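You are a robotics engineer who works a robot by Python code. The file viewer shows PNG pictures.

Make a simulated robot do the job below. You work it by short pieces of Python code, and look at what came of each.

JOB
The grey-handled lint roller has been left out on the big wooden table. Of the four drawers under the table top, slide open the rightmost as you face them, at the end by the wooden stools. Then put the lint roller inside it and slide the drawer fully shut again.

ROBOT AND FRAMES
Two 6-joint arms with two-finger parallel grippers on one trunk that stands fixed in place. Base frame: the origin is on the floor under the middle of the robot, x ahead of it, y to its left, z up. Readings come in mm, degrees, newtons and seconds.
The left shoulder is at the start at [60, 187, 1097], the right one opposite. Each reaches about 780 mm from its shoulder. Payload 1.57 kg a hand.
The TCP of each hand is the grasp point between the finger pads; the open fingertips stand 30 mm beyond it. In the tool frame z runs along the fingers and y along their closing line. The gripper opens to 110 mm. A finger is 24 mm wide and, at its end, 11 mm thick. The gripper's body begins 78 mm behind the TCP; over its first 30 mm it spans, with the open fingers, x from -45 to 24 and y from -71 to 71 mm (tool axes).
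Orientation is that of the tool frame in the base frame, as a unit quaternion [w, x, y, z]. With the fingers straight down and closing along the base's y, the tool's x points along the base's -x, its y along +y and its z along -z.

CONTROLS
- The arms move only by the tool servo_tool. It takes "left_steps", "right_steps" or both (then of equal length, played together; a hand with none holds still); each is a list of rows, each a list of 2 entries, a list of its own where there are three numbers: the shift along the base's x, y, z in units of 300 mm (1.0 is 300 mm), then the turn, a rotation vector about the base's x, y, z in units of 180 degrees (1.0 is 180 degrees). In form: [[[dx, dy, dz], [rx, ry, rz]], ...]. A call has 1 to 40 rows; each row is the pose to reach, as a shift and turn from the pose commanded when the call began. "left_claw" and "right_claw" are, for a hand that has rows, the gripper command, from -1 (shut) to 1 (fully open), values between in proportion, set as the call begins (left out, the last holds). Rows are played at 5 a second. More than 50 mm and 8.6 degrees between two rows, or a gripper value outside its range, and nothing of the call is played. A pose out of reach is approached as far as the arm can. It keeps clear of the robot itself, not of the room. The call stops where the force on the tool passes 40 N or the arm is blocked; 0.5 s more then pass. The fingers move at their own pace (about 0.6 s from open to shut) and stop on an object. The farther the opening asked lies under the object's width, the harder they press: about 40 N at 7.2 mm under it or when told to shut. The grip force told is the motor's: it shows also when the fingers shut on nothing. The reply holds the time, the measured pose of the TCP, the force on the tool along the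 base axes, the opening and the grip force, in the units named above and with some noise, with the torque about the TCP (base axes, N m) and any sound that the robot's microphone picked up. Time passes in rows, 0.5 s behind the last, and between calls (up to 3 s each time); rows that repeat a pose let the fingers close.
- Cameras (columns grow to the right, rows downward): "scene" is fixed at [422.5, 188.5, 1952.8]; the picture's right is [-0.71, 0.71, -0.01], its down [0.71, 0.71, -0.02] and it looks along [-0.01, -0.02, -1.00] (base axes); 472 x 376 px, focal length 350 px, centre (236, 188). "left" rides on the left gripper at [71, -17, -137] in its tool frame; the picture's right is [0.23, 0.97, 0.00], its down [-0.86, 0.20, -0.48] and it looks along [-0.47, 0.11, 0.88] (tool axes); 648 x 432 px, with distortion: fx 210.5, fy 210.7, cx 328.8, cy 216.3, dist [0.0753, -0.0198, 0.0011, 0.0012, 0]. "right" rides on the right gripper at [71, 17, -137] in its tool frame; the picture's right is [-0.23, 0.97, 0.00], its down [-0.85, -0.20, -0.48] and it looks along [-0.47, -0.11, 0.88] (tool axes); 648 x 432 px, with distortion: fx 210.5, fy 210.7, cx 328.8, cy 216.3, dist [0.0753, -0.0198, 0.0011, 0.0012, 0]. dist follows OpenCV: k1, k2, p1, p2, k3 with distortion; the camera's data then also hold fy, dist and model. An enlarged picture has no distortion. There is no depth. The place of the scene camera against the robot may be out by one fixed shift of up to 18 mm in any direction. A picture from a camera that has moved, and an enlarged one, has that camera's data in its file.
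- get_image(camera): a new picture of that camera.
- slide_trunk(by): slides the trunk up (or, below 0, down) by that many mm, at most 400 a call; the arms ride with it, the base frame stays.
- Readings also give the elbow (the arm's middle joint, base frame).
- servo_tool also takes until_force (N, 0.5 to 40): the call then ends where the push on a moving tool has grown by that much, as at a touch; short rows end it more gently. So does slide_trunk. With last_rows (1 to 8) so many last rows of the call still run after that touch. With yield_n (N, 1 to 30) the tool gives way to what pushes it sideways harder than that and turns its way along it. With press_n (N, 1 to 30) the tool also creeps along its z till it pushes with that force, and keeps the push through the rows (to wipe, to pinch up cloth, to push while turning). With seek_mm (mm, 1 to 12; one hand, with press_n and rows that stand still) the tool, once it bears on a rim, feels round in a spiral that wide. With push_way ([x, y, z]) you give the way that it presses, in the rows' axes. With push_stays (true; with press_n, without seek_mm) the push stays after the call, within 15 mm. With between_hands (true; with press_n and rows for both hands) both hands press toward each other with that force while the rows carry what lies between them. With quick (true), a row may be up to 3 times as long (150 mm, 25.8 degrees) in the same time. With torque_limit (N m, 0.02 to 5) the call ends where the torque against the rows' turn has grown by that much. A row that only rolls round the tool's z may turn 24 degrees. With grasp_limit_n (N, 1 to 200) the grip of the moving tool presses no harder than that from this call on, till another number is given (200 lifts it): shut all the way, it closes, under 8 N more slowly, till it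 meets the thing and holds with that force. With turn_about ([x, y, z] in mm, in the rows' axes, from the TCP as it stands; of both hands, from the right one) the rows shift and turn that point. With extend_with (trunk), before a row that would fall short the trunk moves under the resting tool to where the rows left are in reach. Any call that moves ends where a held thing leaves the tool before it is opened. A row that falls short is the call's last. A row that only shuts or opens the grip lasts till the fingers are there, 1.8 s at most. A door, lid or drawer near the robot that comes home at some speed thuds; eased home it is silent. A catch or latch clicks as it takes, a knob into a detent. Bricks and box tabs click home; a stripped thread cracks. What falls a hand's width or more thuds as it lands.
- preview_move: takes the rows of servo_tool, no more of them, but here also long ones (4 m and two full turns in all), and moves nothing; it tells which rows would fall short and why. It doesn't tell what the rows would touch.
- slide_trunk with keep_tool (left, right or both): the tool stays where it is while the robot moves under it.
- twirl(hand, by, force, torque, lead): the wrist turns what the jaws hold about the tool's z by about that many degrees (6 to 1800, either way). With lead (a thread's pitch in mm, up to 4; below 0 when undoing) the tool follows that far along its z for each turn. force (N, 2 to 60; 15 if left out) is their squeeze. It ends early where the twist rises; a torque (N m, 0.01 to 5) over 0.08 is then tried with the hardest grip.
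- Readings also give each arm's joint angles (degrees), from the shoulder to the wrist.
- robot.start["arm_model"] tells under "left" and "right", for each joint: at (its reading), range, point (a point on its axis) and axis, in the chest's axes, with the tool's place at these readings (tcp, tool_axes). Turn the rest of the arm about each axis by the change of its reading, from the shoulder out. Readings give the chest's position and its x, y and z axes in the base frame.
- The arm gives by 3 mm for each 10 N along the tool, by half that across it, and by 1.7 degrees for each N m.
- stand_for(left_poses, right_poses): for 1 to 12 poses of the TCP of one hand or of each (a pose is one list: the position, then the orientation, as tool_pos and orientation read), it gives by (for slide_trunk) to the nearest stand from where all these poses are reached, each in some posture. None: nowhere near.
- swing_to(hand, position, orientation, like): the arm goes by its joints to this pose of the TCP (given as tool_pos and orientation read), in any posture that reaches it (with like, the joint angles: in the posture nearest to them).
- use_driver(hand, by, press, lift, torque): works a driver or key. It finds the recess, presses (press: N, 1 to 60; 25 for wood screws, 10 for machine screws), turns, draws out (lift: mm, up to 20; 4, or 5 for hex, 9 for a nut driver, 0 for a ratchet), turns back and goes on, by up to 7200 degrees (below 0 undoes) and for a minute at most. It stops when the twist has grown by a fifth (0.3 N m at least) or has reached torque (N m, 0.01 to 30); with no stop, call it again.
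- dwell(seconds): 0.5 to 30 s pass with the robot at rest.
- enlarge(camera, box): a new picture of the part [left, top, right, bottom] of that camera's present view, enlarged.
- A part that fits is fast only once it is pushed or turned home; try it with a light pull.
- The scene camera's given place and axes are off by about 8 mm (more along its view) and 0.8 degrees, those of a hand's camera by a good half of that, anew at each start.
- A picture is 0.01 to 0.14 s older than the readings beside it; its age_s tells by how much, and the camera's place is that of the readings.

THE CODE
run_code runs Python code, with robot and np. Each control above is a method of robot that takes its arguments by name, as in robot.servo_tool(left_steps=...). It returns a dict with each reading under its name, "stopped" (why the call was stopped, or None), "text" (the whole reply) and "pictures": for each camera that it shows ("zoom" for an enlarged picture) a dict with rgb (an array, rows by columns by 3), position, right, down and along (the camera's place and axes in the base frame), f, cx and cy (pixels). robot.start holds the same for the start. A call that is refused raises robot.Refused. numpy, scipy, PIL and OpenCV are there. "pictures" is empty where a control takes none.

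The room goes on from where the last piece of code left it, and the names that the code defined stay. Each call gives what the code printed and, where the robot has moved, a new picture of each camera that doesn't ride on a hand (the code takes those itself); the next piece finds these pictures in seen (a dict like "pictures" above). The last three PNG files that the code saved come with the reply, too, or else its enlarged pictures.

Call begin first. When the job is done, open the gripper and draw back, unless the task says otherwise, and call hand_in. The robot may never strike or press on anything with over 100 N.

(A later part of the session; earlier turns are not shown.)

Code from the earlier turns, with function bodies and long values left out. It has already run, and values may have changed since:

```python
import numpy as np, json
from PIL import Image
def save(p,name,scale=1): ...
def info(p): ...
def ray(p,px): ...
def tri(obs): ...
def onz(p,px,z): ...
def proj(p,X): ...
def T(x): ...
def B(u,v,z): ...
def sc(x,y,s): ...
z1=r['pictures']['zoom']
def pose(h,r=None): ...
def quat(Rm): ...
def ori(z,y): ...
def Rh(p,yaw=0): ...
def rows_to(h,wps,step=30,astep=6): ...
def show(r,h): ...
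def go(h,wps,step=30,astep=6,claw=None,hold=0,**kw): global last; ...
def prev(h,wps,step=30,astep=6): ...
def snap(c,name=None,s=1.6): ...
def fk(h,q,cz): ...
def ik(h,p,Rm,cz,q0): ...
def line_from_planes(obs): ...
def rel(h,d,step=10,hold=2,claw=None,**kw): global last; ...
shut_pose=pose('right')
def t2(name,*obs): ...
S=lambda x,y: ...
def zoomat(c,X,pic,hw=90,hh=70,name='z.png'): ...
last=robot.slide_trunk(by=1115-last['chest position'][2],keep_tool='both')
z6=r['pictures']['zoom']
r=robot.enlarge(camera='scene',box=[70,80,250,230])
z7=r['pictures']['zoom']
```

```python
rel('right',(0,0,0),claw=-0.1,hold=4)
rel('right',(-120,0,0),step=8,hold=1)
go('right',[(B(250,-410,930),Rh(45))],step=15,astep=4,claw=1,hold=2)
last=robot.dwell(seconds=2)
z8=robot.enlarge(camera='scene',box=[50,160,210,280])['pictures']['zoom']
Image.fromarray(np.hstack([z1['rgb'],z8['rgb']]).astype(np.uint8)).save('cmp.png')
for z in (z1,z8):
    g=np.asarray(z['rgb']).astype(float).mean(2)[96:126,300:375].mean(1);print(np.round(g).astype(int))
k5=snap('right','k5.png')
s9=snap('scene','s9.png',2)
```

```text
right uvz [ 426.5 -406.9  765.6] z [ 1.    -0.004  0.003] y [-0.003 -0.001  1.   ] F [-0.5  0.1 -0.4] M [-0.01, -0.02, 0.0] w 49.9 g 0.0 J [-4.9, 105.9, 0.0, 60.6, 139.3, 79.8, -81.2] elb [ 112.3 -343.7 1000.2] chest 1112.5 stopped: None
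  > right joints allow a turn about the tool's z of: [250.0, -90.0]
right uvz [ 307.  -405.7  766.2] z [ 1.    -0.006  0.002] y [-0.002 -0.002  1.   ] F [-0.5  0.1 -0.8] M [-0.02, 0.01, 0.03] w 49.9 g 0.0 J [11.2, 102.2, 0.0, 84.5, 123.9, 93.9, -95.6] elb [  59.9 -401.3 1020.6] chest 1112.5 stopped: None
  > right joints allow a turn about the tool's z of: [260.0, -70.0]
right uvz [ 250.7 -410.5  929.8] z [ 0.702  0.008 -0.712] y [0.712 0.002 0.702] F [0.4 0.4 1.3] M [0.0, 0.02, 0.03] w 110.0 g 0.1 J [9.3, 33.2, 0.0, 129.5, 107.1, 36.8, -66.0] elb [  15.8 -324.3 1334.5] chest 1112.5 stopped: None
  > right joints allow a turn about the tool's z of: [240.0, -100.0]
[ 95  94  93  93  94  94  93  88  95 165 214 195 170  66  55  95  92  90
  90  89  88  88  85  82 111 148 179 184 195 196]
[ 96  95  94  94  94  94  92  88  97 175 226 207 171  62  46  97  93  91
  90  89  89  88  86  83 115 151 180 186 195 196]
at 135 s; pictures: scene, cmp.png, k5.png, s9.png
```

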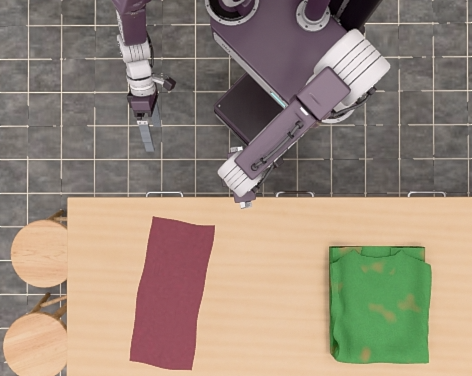

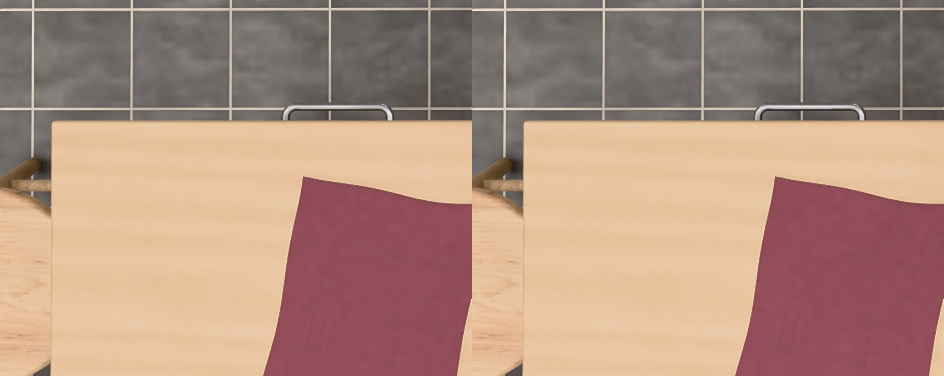

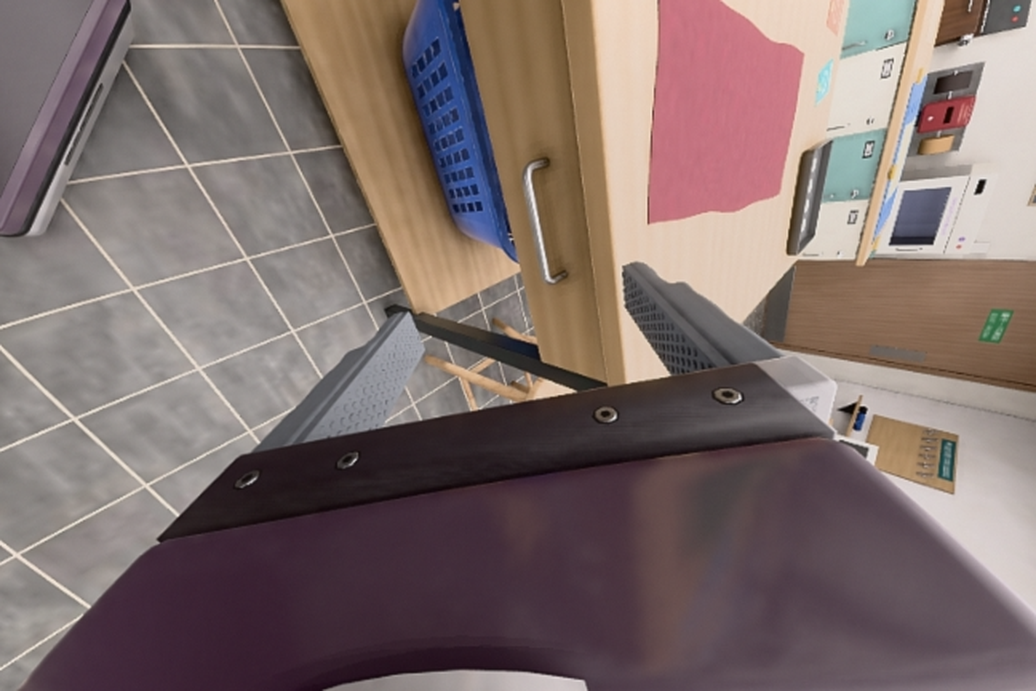

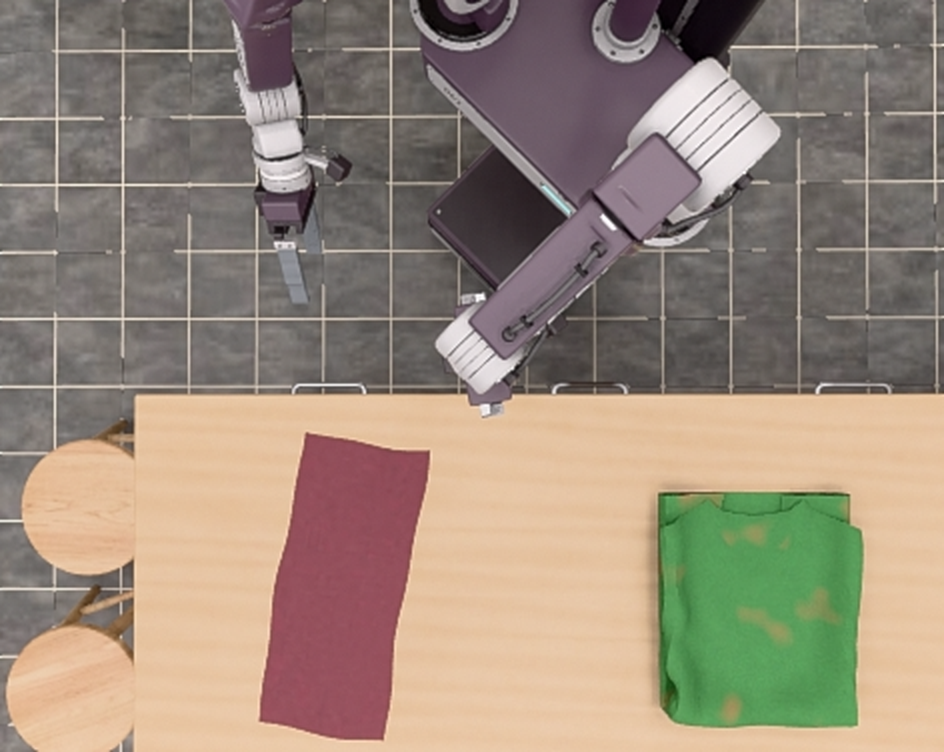

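Request:
hand_in()

```text
Handed in.
```

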